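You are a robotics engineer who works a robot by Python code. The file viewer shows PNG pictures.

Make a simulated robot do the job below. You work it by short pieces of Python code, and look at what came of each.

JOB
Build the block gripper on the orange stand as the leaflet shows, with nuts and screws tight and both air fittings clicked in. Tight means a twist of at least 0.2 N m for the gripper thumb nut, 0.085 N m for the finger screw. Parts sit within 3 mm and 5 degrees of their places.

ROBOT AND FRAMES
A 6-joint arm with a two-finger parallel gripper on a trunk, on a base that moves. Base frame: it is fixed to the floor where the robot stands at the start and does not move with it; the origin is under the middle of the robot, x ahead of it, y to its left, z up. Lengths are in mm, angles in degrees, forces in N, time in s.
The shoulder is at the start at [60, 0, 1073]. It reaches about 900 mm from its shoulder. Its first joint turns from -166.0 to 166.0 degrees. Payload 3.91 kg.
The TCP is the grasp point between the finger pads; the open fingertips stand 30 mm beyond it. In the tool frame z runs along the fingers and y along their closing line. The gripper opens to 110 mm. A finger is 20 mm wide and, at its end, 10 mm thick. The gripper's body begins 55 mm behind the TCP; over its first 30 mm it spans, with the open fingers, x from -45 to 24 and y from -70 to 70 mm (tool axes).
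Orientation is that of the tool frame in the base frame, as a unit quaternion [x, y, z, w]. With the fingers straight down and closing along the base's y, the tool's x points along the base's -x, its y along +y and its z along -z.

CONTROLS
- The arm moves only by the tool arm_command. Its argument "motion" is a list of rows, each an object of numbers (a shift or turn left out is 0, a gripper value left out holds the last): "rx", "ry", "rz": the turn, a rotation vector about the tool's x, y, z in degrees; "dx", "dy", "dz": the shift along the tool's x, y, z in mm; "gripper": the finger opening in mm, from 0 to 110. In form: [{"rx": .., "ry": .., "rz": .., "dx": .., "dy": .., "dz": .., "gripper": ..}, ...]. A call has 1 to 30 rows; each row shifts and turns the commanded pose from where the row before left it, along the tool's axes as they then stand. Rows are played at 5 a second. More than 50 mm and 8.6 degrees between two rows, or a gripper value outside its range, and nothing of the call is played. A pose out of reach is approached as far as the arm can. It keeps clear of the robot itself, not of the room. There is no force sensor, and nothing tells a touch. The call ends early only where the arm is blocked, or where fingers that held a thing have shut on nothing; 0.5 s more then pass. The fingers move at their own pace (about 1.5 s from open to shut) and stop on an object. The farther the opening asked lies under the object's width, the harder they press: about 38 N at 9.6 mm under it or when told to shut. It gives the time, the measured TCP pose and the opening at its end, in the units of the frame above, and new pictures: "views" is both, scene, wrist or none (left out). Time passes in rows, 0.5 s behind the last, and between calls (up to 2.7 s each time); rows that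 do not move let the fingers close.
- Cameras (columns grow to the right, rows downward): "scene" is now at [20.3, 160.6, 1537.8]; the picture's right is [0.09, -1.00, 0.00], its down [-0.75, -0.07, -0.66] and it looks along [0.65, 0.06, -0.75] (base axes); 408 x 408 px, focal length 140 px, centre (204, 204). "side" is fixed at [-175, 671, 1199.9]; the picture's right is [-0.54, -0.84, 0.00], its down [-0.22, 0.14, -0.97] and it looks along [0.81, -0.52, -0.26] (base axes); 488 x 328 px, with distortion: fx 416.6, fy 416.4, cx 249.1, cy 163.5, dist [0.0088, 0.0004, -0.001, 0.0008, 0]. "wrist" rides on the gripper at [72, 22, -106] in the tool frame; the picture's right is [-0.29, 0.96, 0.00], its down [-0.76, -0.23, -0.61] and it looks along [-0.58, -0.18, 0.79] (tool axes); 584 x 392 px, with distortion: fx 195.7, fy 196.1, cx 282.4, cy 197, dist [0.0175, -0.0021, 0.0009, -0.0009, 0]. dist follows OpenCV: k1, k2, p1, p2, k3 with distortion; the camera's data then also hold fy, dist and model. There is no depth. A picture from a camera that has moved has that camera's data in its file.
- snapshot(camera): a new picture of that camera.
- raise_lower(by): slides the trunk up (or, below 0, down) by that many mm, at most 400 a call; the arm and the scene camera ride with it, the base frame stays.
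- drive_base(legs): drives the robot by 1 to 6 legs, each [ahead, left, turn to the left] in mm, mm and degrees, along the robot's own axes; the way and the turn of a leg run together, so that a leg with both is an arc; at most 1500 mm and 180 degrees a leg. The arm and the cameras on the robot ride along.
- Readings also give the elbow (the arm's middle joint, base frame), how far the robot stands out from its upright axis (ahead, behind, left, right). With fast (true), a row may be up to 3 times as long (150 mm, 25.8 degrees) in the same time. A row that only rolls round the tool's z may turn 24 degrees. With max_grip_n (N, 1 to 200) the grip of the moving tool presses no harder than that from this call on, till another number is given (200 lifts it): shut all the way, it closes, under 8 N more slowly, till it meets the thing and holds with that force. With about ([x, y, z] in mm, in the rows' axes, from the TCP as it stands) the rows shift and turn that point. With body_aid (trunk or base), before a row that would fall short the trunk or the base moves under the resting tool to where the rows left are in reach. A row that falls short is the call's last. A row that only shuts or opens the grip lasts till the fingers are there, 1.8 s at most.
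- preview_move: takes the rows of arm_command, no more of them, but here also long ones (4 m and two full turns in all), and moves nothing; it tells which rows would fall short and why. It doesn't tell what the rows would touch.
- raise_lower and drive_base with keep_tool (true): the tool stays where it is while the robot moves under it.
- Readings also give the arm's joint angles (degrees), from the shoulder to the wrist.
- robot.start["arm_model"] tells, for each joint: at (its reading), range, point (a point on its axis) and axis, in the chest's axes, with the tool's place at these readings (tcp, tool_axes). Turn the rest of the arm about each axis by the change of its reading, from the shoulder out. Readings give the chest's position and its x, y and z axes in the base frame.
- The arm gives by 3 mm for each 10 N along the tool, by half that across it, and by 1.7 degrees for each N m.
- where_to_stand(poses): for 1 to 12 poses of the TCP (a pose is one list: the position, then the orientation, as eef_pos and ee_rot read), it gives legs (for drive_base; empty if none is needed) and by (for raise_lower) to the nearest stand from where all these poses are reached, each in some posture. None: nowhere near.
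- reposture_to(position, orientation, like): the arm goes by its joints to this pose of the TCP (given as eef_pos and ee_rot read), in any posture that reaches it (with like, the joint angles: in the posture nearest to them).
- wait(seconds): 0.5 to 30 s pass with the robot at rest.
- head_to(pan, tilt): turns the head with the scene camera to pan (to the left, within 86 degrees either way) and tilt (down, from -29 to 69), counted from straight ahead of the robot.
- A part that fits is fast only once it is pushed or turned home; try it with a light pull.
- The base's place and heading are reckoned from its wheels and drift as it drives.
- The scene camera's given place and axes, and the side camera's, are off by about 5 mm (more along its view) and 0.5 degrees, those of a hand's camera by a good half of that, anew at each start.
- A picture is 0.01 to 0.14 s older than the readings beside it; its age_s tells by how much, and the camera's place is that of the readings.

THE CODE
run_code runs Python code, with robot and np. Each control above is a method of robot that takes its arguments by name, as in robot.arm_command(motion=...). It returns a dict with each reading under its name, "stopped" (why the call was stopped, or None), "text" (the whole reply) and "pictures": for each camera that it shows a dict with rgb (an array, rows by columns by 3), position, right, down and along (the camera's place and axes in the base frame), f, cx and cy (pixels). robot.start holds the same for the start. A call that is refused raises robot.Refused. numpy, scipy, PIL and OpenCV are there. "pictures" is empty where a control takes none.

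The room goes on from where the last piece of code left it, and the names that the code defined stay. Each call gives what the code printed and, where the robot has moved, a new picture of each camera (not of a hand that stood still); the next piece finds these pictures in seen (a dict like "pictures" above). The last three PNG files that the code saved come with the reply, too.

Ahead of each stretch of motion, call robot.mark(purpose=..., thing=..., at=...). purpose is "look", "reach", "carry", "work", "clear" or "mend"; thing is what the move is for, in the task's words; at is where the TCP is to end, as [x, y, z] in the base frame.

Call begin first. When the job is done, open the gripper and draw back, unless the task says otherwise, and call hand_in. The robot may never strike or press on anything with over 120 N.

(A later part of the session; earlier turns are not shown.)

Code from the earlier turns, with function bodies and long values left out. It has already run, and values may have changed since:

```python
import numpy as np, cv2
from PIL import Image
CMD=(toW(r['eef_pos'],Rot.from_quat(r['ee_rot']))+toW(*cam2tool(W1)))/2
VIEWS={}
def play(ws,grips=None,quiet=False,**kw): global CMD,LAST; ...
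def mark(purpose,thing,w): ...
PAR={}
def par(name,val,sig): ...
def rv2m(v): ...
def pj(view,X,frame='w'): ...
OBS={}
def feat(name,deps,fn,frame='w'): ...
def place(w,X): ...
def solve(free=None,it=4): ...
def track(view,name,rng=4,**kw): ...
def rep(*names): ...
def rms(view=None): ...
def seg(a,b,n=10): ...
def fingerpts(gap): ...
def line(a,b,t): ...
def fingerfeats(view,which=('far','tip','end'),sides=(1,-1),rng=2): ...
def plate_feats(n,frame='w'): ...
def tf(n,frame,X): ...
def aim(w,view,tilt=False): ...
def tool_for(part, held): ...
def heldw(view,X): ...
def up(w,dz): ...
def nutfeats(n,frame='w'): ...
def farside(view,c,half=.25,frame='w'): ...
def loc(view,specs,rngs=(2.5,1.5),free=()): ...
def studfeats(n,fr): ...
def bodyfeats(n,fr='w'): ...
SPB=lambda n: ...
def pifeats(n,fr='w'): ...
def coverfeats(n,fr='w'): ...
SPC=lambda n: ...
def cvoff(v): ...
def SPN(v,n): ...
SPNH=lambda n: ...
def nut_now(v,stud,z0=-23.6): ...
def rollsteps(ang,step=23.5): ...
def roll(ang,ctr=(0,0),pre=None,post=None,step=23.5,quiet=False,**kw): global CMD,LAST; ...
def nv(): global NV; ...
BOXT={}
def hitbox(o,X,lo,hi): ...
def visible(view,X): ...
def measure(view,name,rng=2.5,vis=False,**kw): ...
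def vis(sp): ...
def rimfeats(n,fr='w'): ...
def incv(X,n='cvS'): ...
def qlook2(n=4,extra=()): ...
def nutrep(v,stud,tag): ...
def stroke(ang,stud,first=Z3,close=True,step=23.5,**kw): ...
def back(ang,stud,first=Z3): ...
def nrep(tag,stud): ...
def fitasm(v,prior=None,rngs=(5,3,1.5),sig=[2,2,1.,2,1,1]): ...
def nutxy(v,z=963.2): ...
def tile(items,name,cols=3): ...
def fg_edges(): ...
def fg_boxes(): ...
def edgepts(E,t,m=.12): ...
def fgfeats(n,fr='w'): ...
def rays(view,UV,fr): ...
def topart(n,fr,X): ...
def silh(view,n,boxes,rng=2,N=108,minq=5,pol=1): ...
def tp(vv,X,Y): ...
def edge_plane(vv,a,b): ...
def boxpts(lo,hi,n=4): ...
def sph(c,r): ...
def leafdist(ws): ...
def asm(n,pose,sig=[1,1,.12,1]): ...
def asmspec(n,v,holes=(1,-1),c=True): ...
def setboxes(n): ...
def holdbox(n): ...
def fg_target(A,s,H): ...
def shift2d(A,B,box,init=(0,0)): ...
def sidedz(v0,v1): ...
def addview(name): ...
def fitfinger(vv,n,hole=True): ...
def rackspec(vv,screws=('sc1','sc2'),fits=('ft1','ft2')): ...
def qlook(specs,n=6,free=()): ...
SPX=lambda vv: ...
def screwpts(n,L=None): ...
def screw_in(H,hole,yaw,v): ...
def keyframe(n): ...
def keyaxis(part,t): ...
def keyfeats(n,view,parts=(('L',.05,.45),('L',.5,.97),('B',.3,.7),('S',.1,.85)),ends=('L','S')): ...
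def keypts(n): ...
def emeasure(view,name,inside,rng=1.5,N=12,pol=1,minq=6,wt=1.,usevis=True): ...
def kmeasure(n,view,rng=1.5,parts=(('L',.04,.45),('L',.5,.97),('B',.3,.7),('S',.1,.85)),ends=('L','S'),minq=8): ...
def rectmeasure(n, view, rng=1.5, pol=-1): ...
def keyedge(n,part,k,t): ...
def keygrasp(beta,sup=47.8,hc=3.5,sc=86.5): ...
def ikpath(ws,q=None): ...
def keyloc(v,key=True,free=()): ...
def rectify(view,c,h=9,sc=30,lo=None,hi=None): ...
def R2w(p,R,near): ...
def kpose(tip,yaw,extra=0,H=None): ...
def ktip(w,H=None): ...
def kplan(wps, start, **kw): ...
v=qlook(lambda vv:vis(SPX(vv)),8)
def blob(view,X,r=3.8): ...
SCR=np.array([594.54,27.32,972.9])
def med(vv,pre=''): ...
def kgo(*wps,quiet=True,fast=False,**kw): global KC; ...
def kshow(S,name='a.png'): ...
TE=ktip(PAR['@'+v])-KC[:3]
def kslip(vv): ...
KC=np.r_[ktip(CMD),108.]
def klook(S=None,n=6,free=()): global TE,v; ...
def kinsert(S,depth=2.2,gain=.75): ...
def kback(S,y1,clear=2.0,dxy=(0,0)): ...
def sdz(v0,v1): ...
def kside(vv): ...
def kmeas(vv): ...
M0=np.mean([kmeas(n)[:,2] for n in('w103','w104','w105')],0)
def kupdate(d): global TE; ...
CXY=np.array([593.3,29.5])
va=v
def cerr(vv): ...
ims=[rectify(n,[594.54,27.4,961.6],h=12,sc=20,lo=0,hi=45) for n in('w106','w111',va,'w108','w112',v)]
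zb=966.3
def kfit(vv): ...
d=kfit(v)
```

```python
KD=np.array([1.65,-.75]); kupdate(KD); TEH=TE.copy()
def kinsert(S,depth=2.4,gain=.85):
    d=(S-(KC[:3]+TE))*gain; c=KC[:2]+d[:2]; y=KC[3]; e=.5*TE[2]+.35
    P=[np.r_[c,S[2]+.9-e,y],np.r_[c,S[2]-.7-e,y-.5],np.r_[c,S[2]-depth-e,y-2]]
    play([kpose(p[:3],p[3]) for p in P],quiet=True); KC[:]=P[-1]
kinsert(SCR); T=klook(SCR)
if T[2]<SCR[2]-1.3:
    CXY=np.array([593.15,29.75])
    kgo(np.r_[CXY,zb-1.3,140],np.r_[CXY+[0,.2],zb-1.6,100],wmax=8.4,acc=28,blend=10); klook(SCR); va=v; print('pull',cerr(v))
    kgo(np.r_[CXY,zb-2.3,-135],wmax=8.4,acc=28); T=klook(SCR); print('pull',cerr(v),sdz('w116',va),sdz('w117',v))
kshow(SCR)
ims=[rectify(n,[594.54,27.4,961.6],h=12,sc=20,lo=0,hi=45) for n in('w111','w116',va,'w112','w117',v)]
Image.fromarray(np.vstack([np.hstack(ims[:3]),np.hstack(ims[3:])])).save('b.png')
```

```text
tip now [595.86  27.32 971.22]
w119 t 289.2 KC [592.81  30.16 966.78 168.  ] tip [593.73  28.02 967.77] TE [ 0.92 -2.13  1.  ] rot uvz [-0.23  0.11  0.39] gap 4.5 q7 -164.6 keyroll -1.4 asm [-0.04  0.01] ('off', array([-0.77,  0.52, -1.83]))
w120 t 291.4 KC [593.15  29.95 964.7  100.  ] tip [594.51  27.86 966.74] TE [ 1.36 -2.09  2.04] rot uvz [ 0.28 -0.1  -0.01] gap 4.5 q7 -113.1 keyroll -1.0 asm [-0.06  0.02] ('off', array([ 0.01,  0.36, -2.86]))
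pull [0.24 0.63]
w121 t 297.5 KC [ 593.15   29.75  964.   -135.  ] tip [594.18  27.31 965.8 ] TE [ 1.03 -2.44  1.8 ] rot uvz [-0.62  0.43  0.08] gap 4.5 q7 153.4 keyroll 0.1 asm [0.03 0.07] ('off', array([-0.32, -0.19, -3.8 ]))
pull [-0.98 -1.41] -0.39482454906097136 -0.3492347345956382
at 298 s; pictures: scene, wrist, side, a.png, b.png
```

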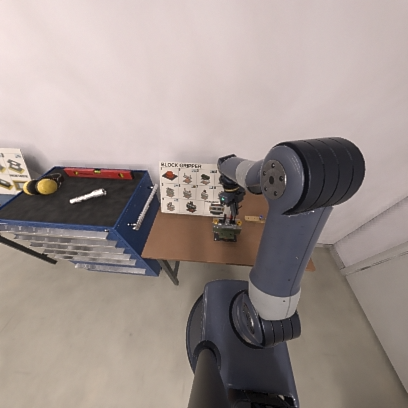

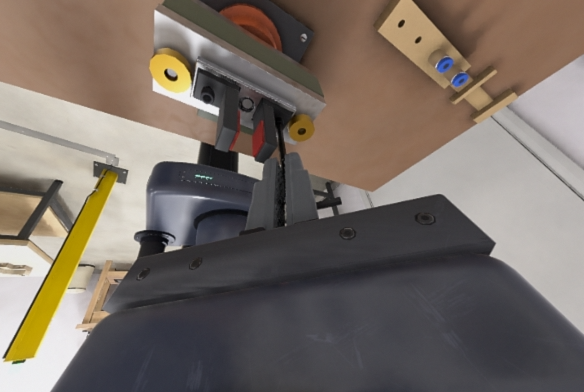

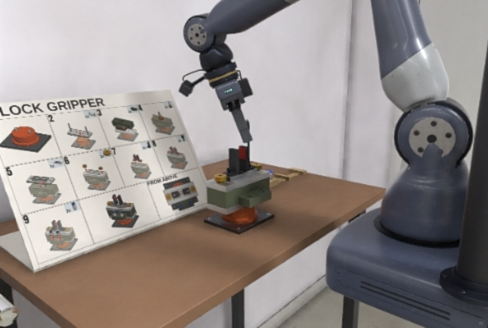

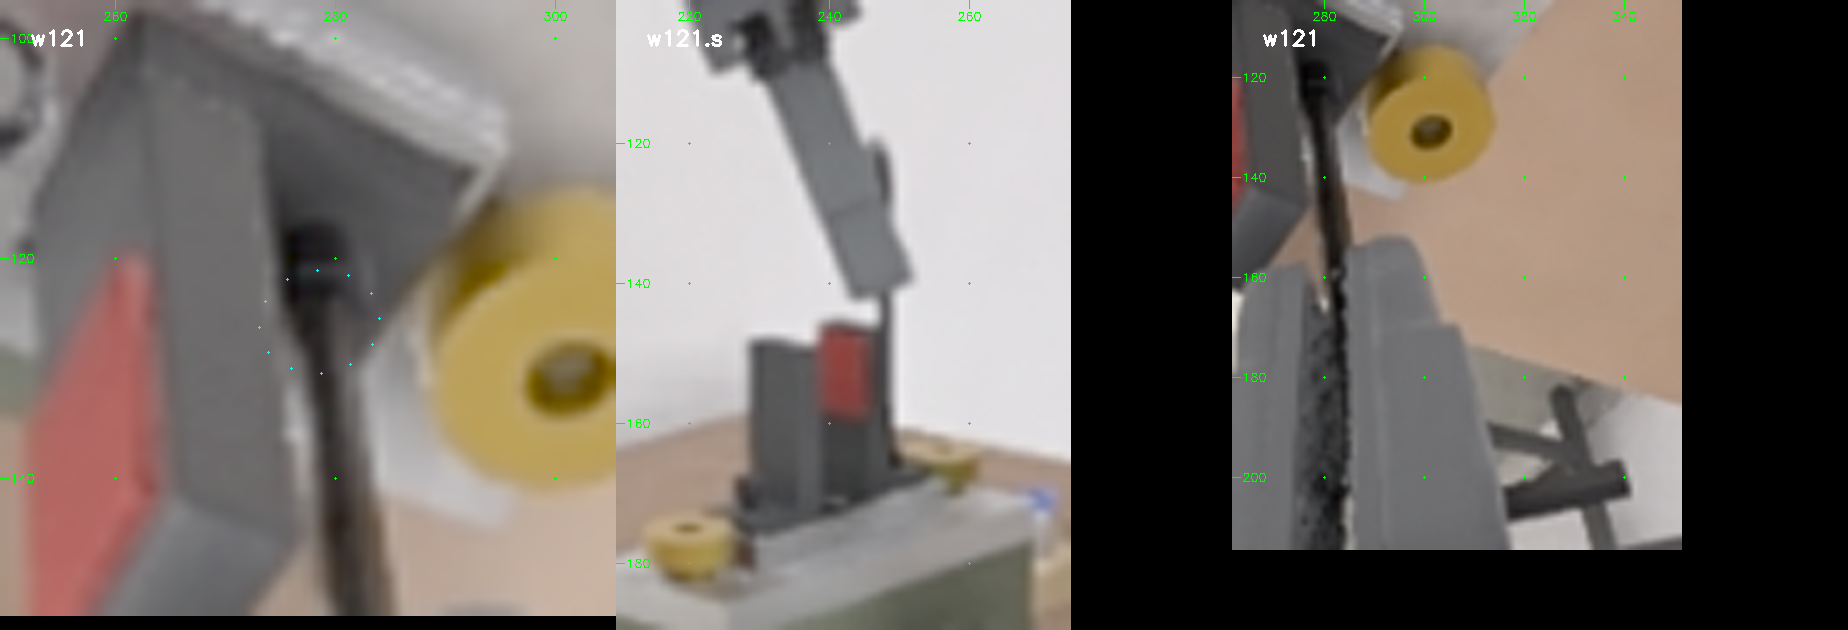

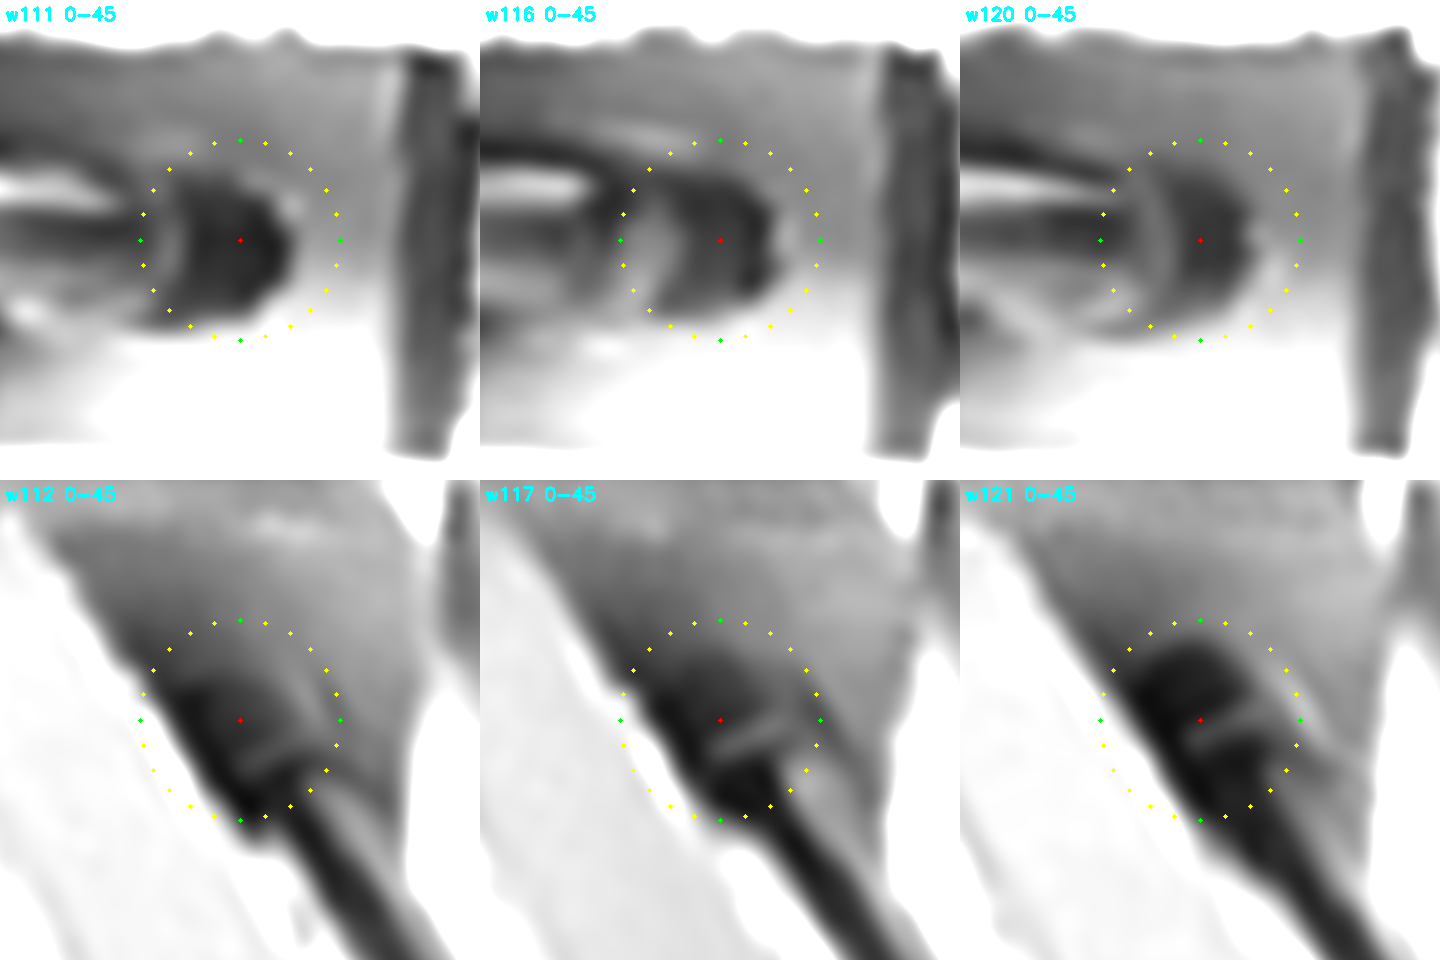

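```python
KD+=[.5,-.3]; kupdate(KD); zb=965.5; SCR[2]=zb+3.3
kback(SCR,170,clear=2.6,dxy=np.array([592.9,30.0])-KC[:2]); klook(SCR); kfit(v); vh=v
kinsert(SCR,gain=.7); T=klook(SCR)
if T[2]<SCR[2]-1.3:
    kgo(np.r_[CXY,zb-1.3,140],np.r_[CXY+[0,.2],zb-1.6,100],wmax=8.4,acc=28,blend=10); klook(SCR); va=v; print('pull',cerr(v))
    kgo(np.r_[CXY,zb-2.1,-20],wmax=8.4,acc=28); T=klook(SCR); print('pull',cerr(v),sdz('w120',va))
kshow(SCR)
ims=[rectify(n,[594.54,27.4,961.6],h=12,sc=20,lo=0,hi=45) for n in('w116','w120',va,'w107',v,vh)]
Image.fromarray(np.vstack([np.hstack(ims[:3]),np.hstack(ims[3:])])).save('b.png')
```

```text
tip now [594.53  27.66 965.49]
w122 t 302.5 KC [592.9  30.  970.4 170. ] tip [595.41  27.75 970.77] TE [ 2.51 -2.25  0.37] rot uvz [-0.24  0.06  0.4 ] gap 4.5 q7 -166.1 keyroll -1.3 asm [-0.01  0.04] ('off', array([0.91, 0.25, 1.97]))
w122 key dh,ds [ 1.93 -0.89]
w123 t 303.4 KC [592.26  29.82 965.86 168.  ] tip [593.77  28.16 966.92] TE [ 1.51 -1.67  1.05] rot uvz [-0.33  0.26  0.47] gap 4.5 q7 -164.5 keyroll -1.4 asm [0.02 0.05] ('off', array([-0.73,  0.66, -1.88]))
w124 t 305.5 KC [593.15  29.95 963.9  100.  ] tip [594.59  27.77 966.18] TE [ 1.44 -2.18  2.28] rot uvz [0.03 0.19 0.11] gap 4.5 q7 -112.8 keyroll -1.1 asm [0.08 0.04] ('off', array([ 0.09,  0.27, -2.62]))
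pull [-0.42  0.06]
w125 t 308.9 KC [593.15  29.75 963.4  -20.  ] tip [595.09  27.39 964.92] TE [ 1.94 -2.36  1.52] rot uvz [0.02 0.06 0.14] gap 4.5 q7 47.5 keyroll -0.3 asm [-0.07  0.02] ('off', array([ 0.59, -0.11, -3.88]))
pull [-0.13  0.05] -0.8532460032631697
at 309 s; pictures: scene, wrist, side, a.png, b.png
```

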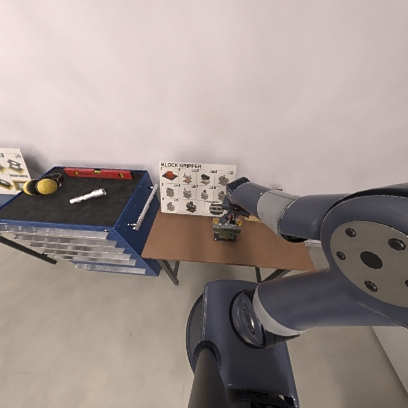

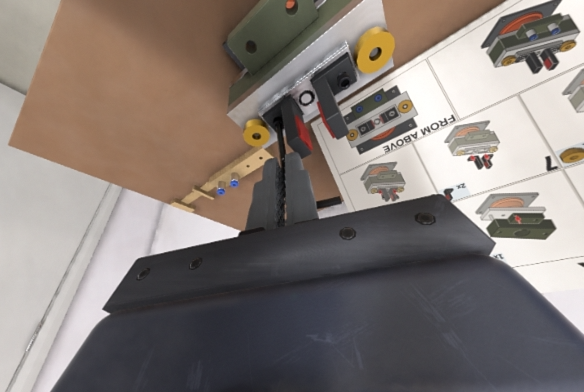

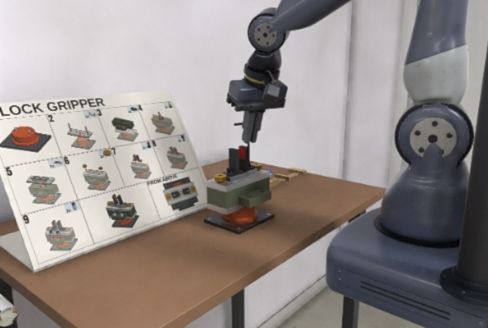

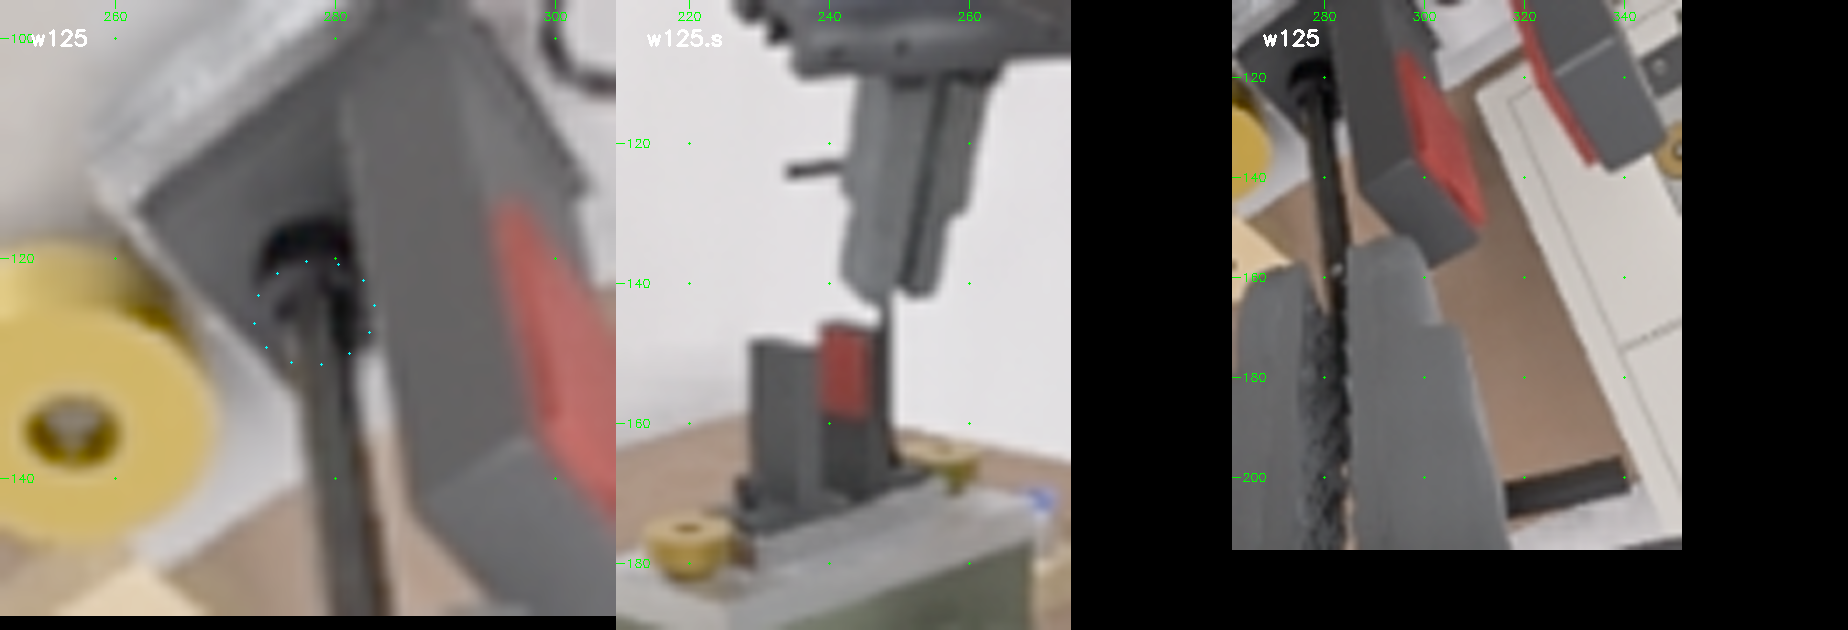

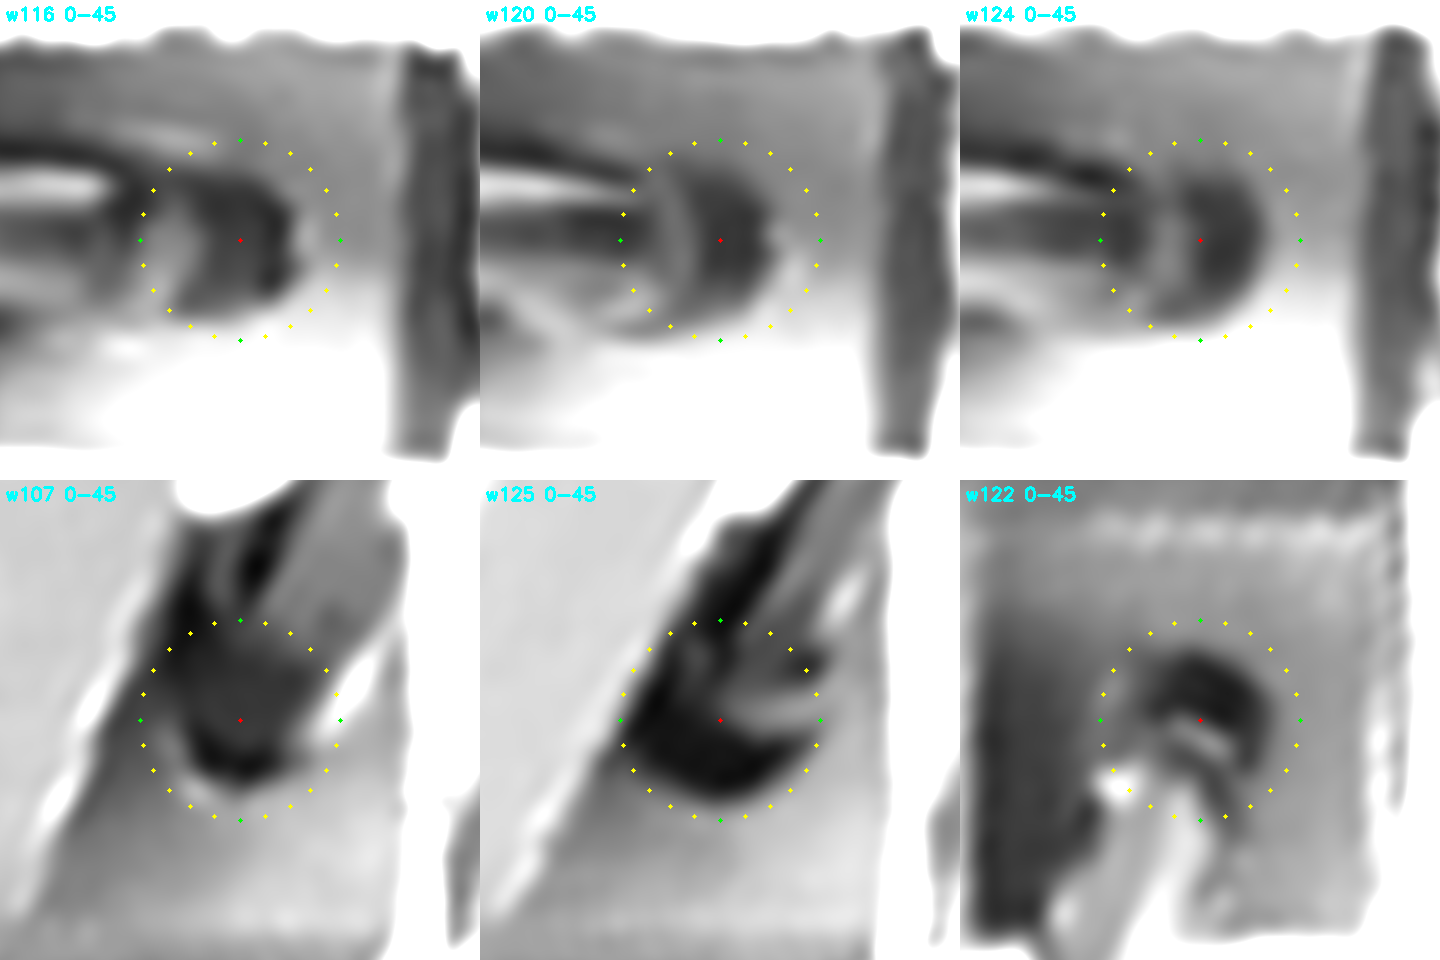

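```python
print(PAR['fgdim'])
kgo(np.r_[CXY+[-.3,-.4],zb-2.3,-135],wmax=8.4,acc=28); T=klook(SCR); print('pull',cerr(v),sdz('w121',v)); vb=v
hh=np.array([1,1])/np.sqrt(2); print('dh',-(T-SCR)[:2]@hh)
if abs(PAR['keyHn'][5])<3:
    KD+=[np.clip(-(T-SCR)[:2]@hh+.15,0,.7),-.25]; kupdate(KD); zb-=.8; SCR[2]=zb+3.3
    kback(SCR,170,clear=2.6,dxy=np.array([592.3,29.8])-KC[:2]); klook(SCR); kfit(v); vh=v
    kinsert(SCR+[.4,-.3,0],gain=.7); T=klook(SCR)
kshow(SCR)
ims=[rectify(n,[594.54,27.4,961.6],h=12,sc=20,lo=0,hi=45) for n in('w121','w122','w105',vb,vh,v)]
Image.fromarray(np.vstack([np.hstack(ims[:3]),np.hstack(ims[3:])])).save('b.png')
```

```text
[ 8.39 21.11 10.76  7.28 54.92  9.55  3.31]
w126 t 312.1 KC [ 592.85   29.35  963.2  -135.  ] tip [594.25  26.37 965.18] TE [ 1.4  -2.98  1.98] rot uvz [-0.81  0.8   1.46] gap 4.2 q7 152.3 keyroll 0.3 asm [-0.03  0.  ] ('off', array([-0.25, -1.13, -3.62]))
pull [-1.81 -1.84] -1.5749012196633705
dh 0.9787938307063131
tip now [594.72  26.87 964.91]
w127 t 317.1 KC [592.3  29.8 969.6 170. ] tip [594.46  28.39 969.87] TE [ 2.16 -1.41  0.27] rot uvz [-0.24 -0.04  0.17] gap 4.3 q7 -166.1 keyroll 4.0 asm [0.25 0.07] ('off', array([-0.04,  0.89,  1.87]))
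w127 key dh,ds [2.83 0.1 ]
w128 t 317.9 KC [592.61  28.97 965.11 168.  ] tip [594.85  27.35 968.15] TE [ 2.25 -1.62  3.04] rot uvz [-0.13 -0.12  0.23] gap 4.3 q7 -164.9 keyroll 3.8 asm [0.25 0.07] ('off', array([ 0.35, -0.15,  0.15]))
at 318 s; pictures: scene, wrist, side, a.png, b.png
```

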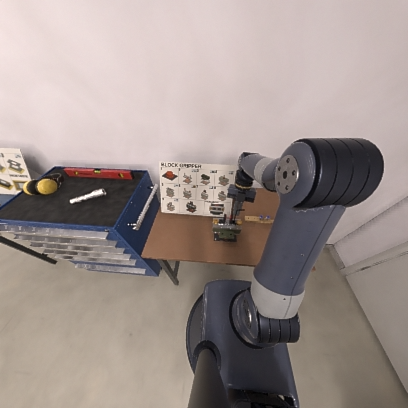

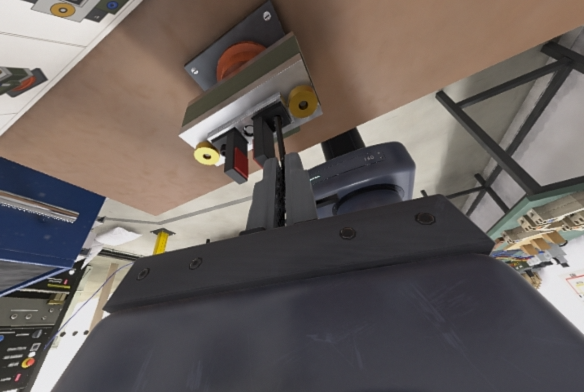

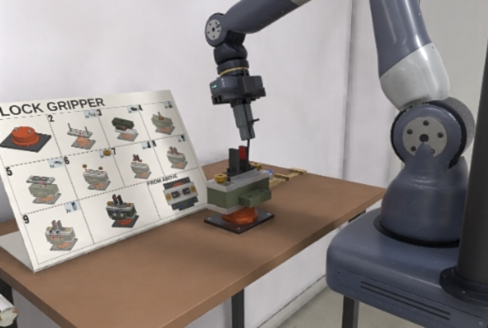

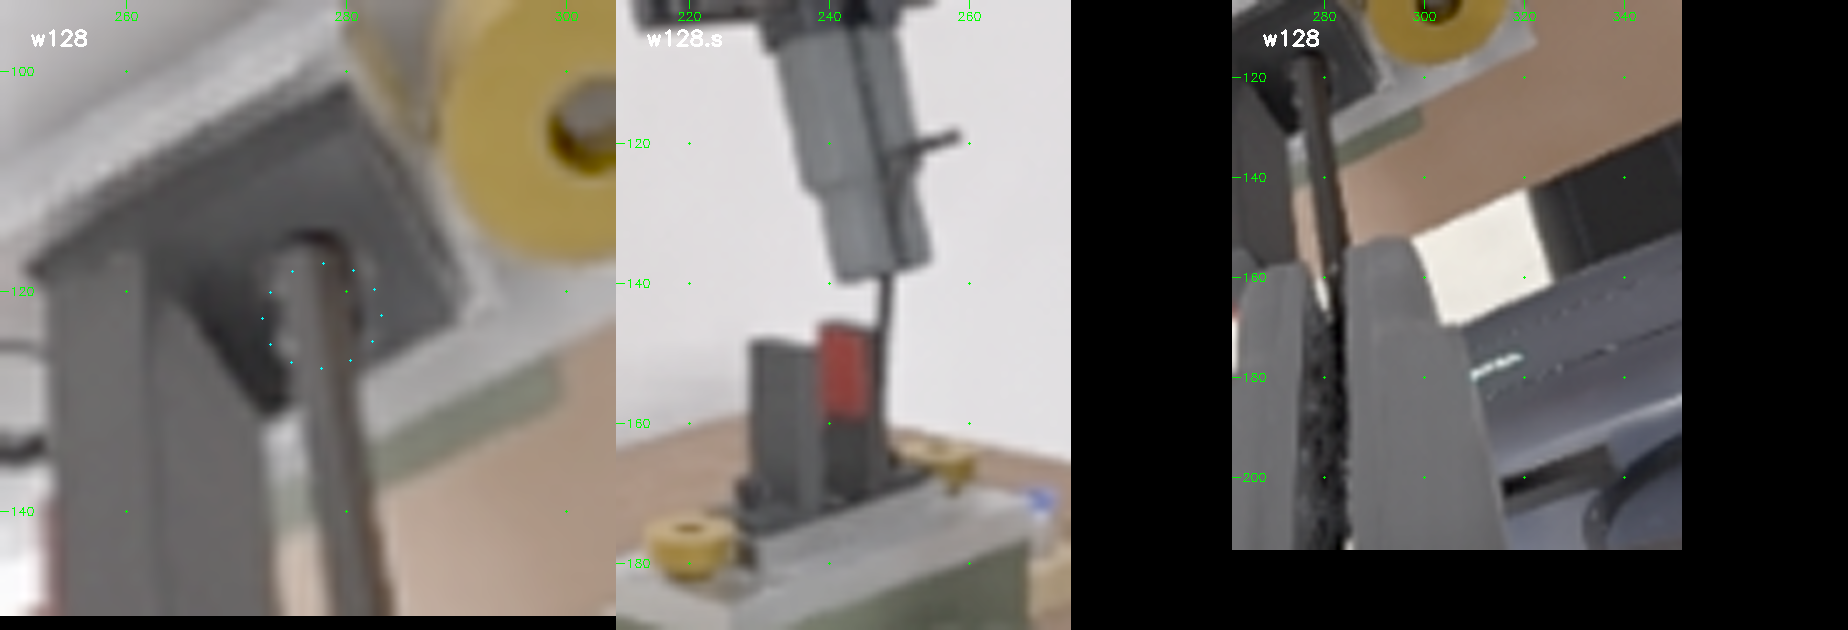

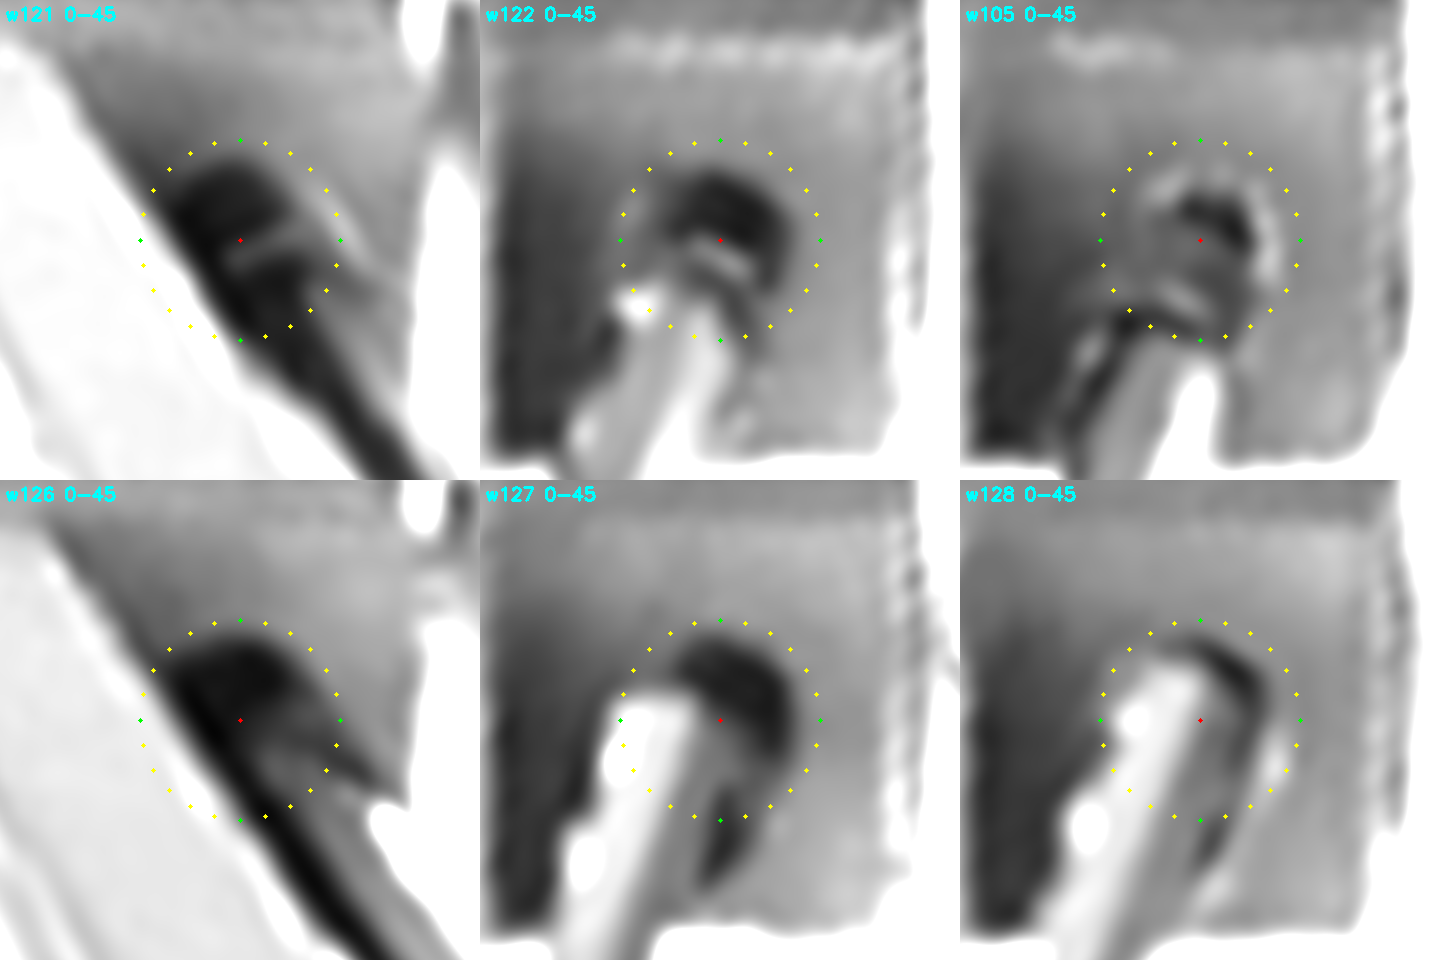

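```python
tile([(n+'.s',(228,105,266,175),11,dict(gamma=.7,grid=10)) for n in('w121','w126','w127','w128')],'a.png',4)
tile([(n,(262,105,352,215),5,dict(gamma=.5,grid=10)) for n in('w121','w126','w127','w128')],'b.png',4)
tile([(n,(264,108,296,168),13,dict(gamma=.5,grid=10)) for n in('w121','w126','w127','w128')],'c.png',4)
for vv in ('w117','w121','w126','w127','w128'):
    p=VIEWS[vv]; print(vv,'eef',p['eef']-p['cmd'],'cam',p['camw']-p['cmd'],'fit',PAR['@'+vv]-p['cmd'])
```

```text
w117 eef [ 0.5  -2.03  2.85 -0.28 -0.56  0.03] cam [ 1.52 -2.11  3.36  0.01 -0.72  0.15] fit [ 1.23 -2.14  1.93 -0.03 -0.59  0.06]
w121 eef [ 0.41 -1.07  1.97 -0.05 -0.82 -0.17] cam [ 1.81 -0.78  2.46  0.13 -0.72 -0.15] fit [ 1.63 -1.57  1.64  0.03 -0.73 -0.12]
w126 eef [ 2.37 -1.15  1.57  1.38 -1.2  -0.08] cam [ 3.55 -1.72  3.22  1.47 -1.22  0.  ] fit [ 2.3  -1.71  1.75  1.5  -1.07  0.05]
w127 eef [ 1.69 -0.82  0.92  0.25  0.03 -0.18] cam [ 3.06 -1.8   0.21  0.41  0.08 -0.28] fit [ 2.08 -1.04  0.29 -0.16  0.1  -0.27]
w128 eef [ 1.94 -2.1   3.9   0.26  0.18 -0.19] cam [ 4.09 -1.52  3.79  0.56  0.09  0.04] fit [ 2.07 -1.38  3.07 -0.03  0.16 -0.15]
at 318 s; pictures: a.png, b.png, c.png
```

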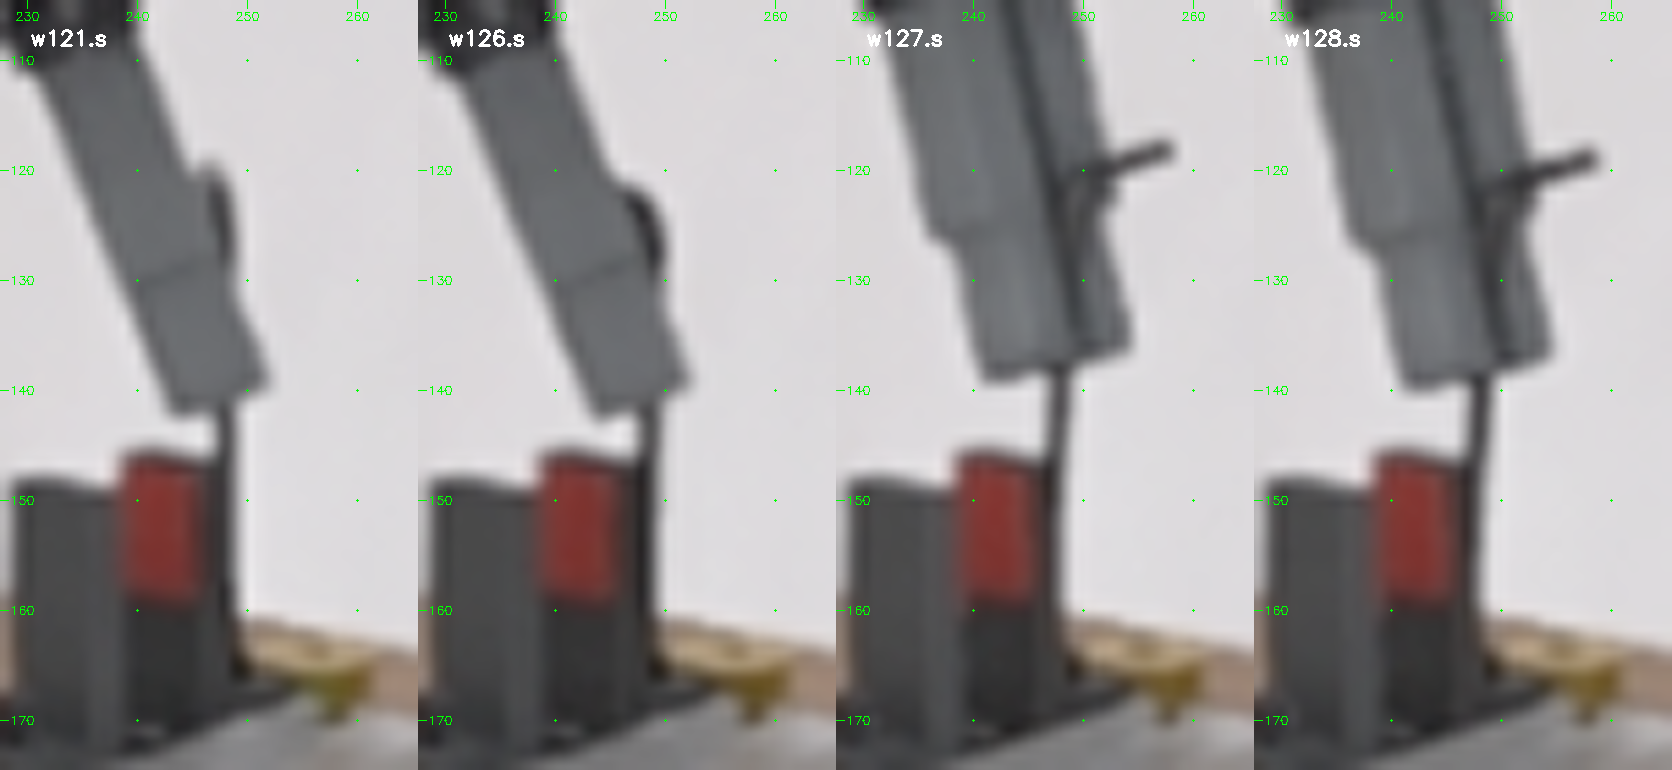

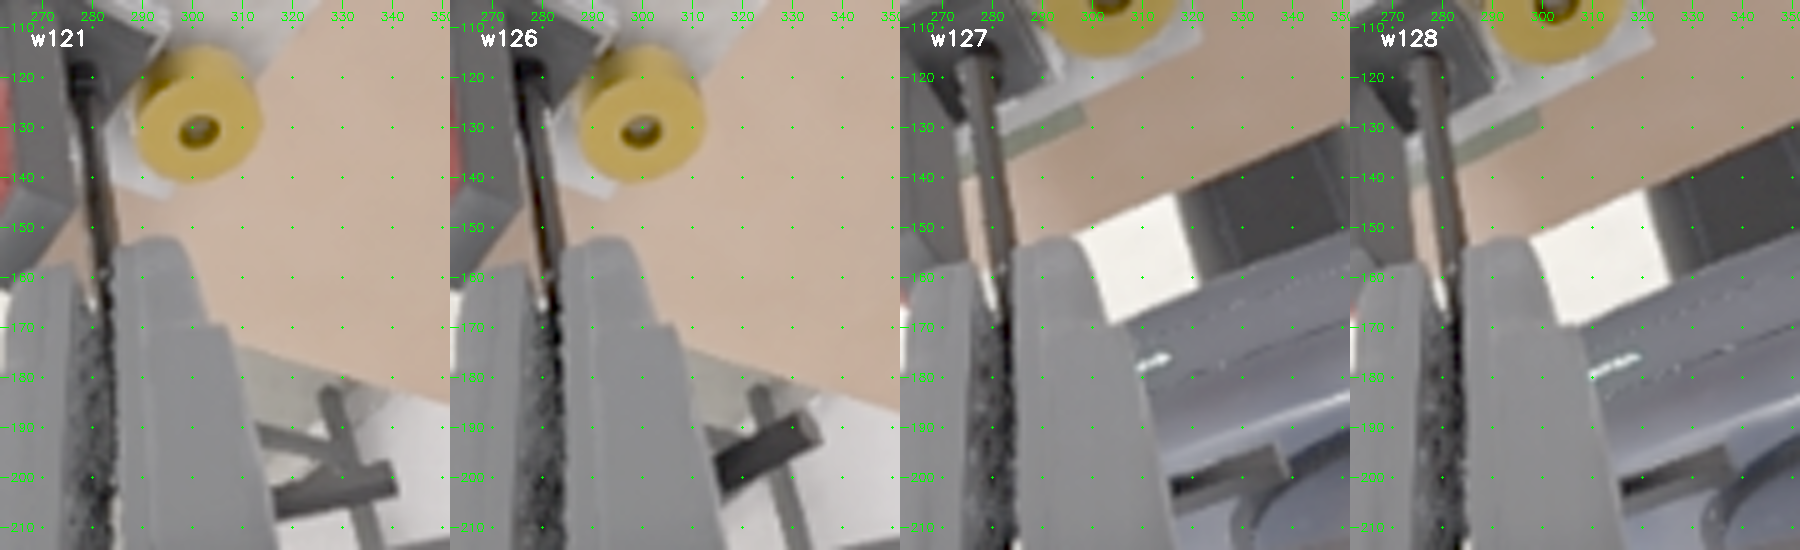

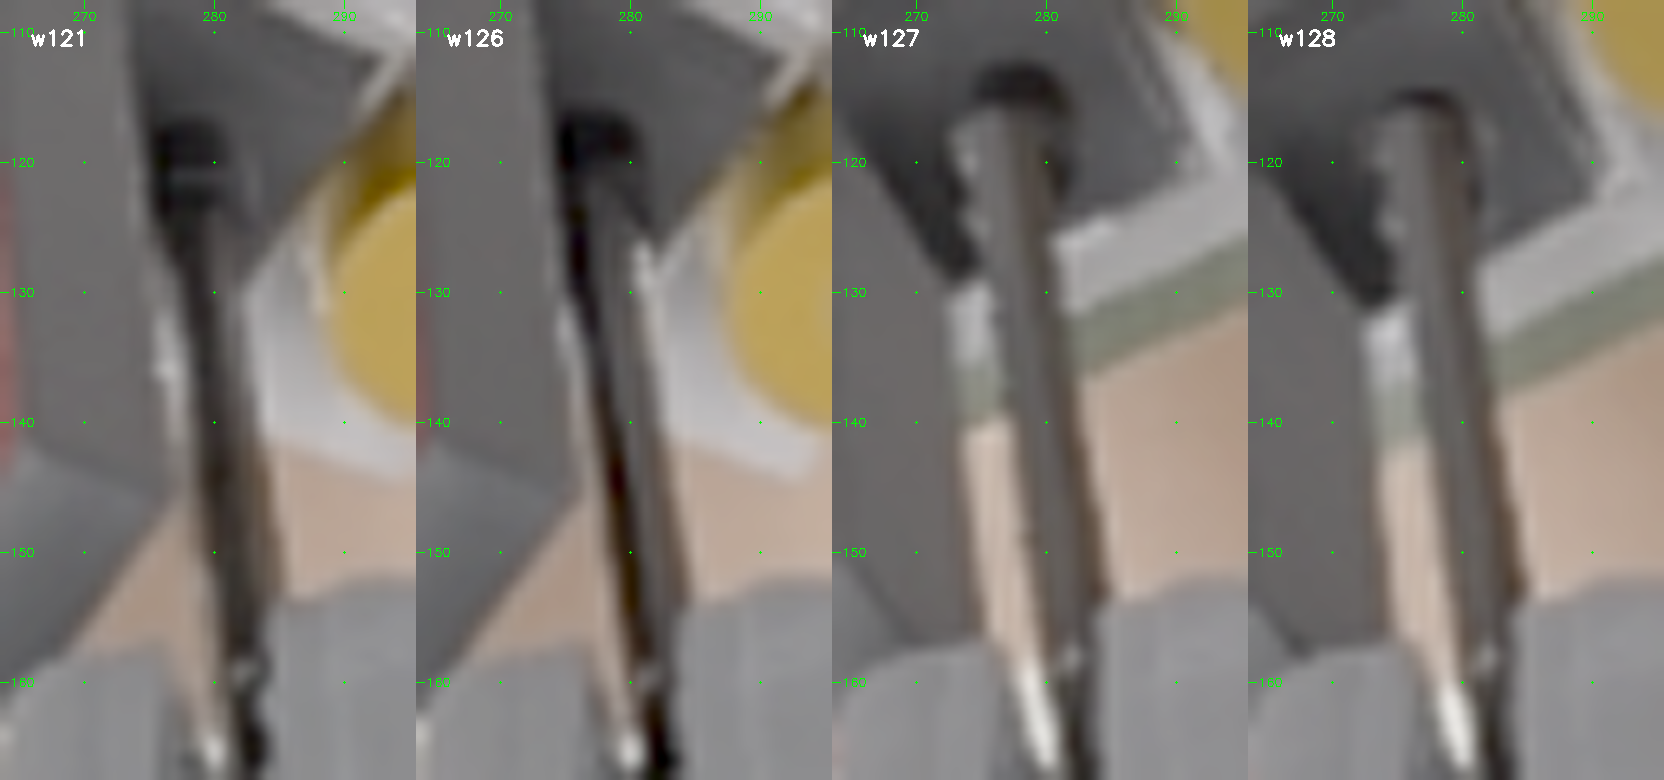

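```python
def reasm(views):
    for k in [k for k in OBS if k[1].startswith('A1.')]: OBS.pop(k)
    par('A1',PAR['A1'],[.4,.4,.02,1.])
    for rg in (2,1.3):
        BOXT['key']=([-6,-4.5,30],[25,4.5,82])
        for vv in views:
            for n,kw in vis(SPX(vv)): track(vv,n,rg,**kw)
        BOXT.pop('key'); solve(['A1']+['@'+vv for vv in views])
    rep('A1')
A1old=PAR['A1'].copy(); reasm(['w127','w128'])
for k in [k for k in OBS if k[1].startswith('keyH')]: OBS.pop(k)
par('keyH',[21.5,0,80.3,24.5,-.3,17],[2,.5,1.,2,.3,6])
for rg in (2,1.5,1):
    fs={}
    for vv in('w127','w128'):
        fs[vv]=kmeasure('keyH',vv,rg,parts=(('L',.2,.42),('S',.55,.9)),ends=('S',),minq=5)
        fs[vv+'.s']=kmeasure('keyH',vv+'.s',rg,parts=(('L',.47,.56),('S',.5,.85)),ends=(),minq=45)
        o,R=keyframe('keyH'); feat('keyH.end',['keyH','keyd'],lambda t:line(keyedge('keyH','L',1,np.array([0.]))[0],keyedge('keyH','L',2,np.array([0.]))[0],.1+.6*t),'t')
        emeasure(vv,'keyH.end',lambda t:np.tile(o+R@[0,0,8],(len(t),1)),rg,N=3,pol=-1,minq=3,usevis=False); fs[vv].append('keyH.end')
    solve(['keyH'])
rep('keyH')
for vv in fs: med(vv,'keyH')
for vv in('w127','w128'): print(ktip(PAR['@'+vv]))
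vv='w127'; tile([(vv,(262,105,352,215),7,dict(feats=fs[vv],gamma=.6,extra=pj(vv,keypts('keyH'),'t'))),(vv+'.s',(228,105,266,175),12,dict(extra=pj(vv+'.s',keypts('keyH'),'t'),gamma=.7))],'a.png',2)
```

```text
A1 [594.77  58.57 948.31  90.43] +- [0.13 0.12 0.02 0.07]
keyH [22.64  0.44 79.74 26.18 -1.03 17.03] +- [0.08 0.07 0.1  0.19 0.09 0.66]
w127 {'keyH.L3_0.20_0.42': 0.09, 'keyH.L0_0.20_0.42': 0.05, 'keyH.S0_0.55_0.90': 0.1, 'keyH.Se4': 0.17, 'keyH.end': -0.09}
w127.s {'keyH.L5_0.47_0.56': 0.42, 'keyH.L2_0.47_0.56': 0.18, 'keyH.S3_0.50_0.85': -0.01}
w128 {'keyH.L3_0.20_0.42': 0.18, 'keyH.L0_0.20_0.42': 0.05, 'keyH.S3_0.55_0.90': 0.3, 'keyH.S0_0.55_0.90': 0.1, 'keyH.Se4': -0.18, 'keyH.end': 0.11}
w128.s {'keyH.L5_0.47_0.56': 0.32, 'keyH.L2_0.47_0.56': 0.18, 'keyH.S3_0.50_0.85': -0.01}
[598.98  27.3  969.94]
[599.28  26.19 968.07]
at 318 s; pictures: a.png
```

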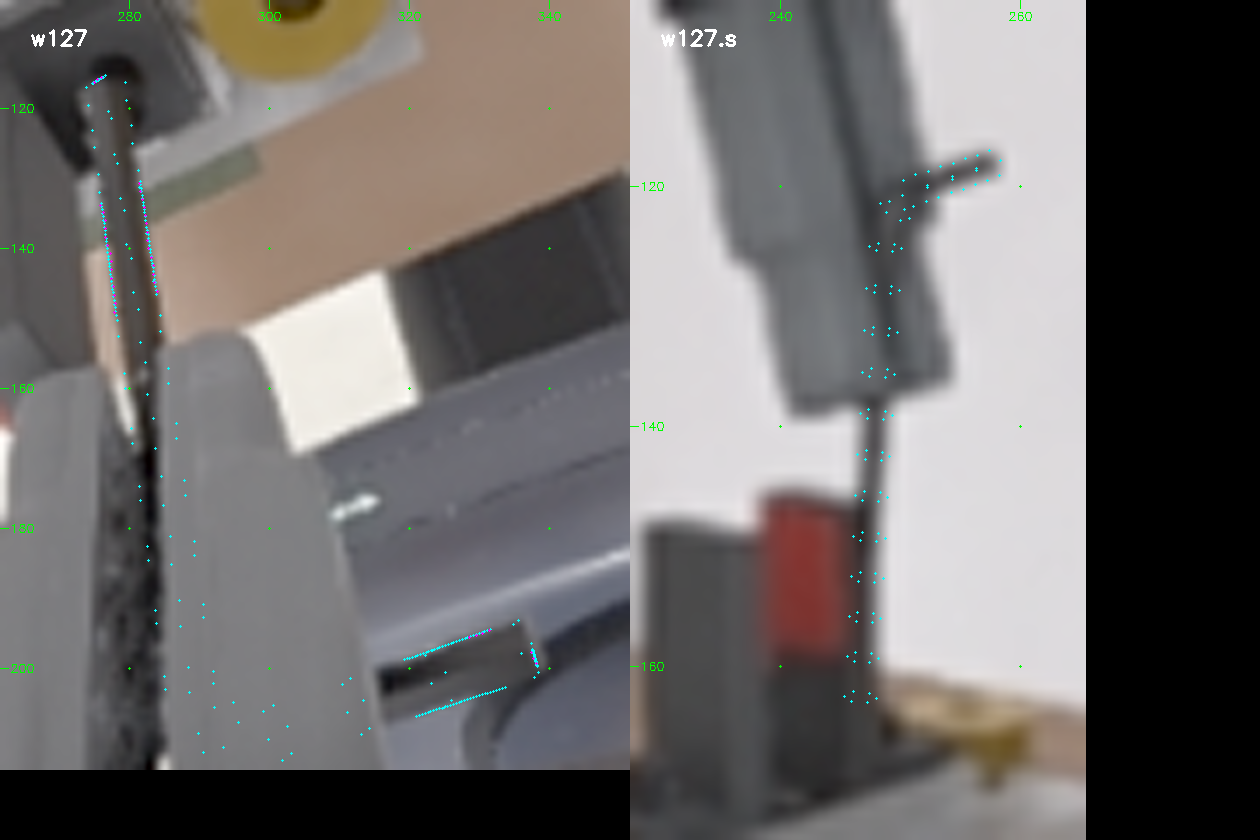

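```python
par('keyHn',[19,0,80.3,22.5,-.5,22],[2,.5,1.,2,.3,6])
for rg in (2.5,1.5,1):
    kmeasure('keyHn','w126',rg,parts=(('L',.25,.42),('S',.55,.9)),ends=('S',)); kmeasure('keyHn','w126.s',min(rg,1.2),parts=(('L',.49,.53),),ends=(),minq=45)
    for k in [k for k in OBS if k[1].startswith('keyHn') and not k[0].startswith('w126')]: OBS.pop(k)
    solve(['keyHn'])
rep('keyHn'); az=PAR['@w126'][3]+PAR['keyHn'][5]; y1=az+240+7-PAR['keyH'][5]; print(az,y1)
PAR['keyH'][:]=[22.5,.35,79.75,26.0,-.8,17]
SCR=np.r_[place(PAR['A1'],[incv0:=(np.array([594.5,27.5,968.])-A1old[:3])@rv2m([0,0,A1old[3]])])[0]]; print(SCR,incv0)
mark('mend','check the right finger screw with the hex key',kpose(SCR+[0,0,-3],y1-12))
t0=ktip(CMD); tgt=SCR+[-1.6,2.0,1.3]
w0=up(CMD,4.5); w1=kpose(tgt,y1); ws=[w0]
for f in np.array([.08,.22,.37,.52,.67,.82,.94,1]):
    w=w0+(w1-w0)*f; w[:3]+=ktip(w0)*(1-f)+tgt*f+[0,0,2*np.sin(np.pi*f)]-ktip(w); ws.append(w)
play(ws,quiet=True); KC=np.r_[tgt,y1]
klook(SCR); kshow(SCR)
```

```text
keyHn [19.44 -0.2  80.26 23.28 -0.48 19.84] +- [1.23 0.17 0.99 1.5  0.28 2.14]
-113.55040670148604 116.4177817793818
[594.93  27.78 968.  ] [-30.79   0.07  19.69]
w129 t 320.1 KC [593.33  29.78 969.3  116.42] tip [594.76  27.42 970.19] TE [ 1.43 -2.36  0.89] rot uvz [0.09 0.08 0.39] gap 4.3 q7 -130.5 keyroll 16.4 asm [0.26 0.05] ('off', array([-0.17, -0.36,  2.19]))
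at 320 s; pictures: scene, wrist, side, a.png
```

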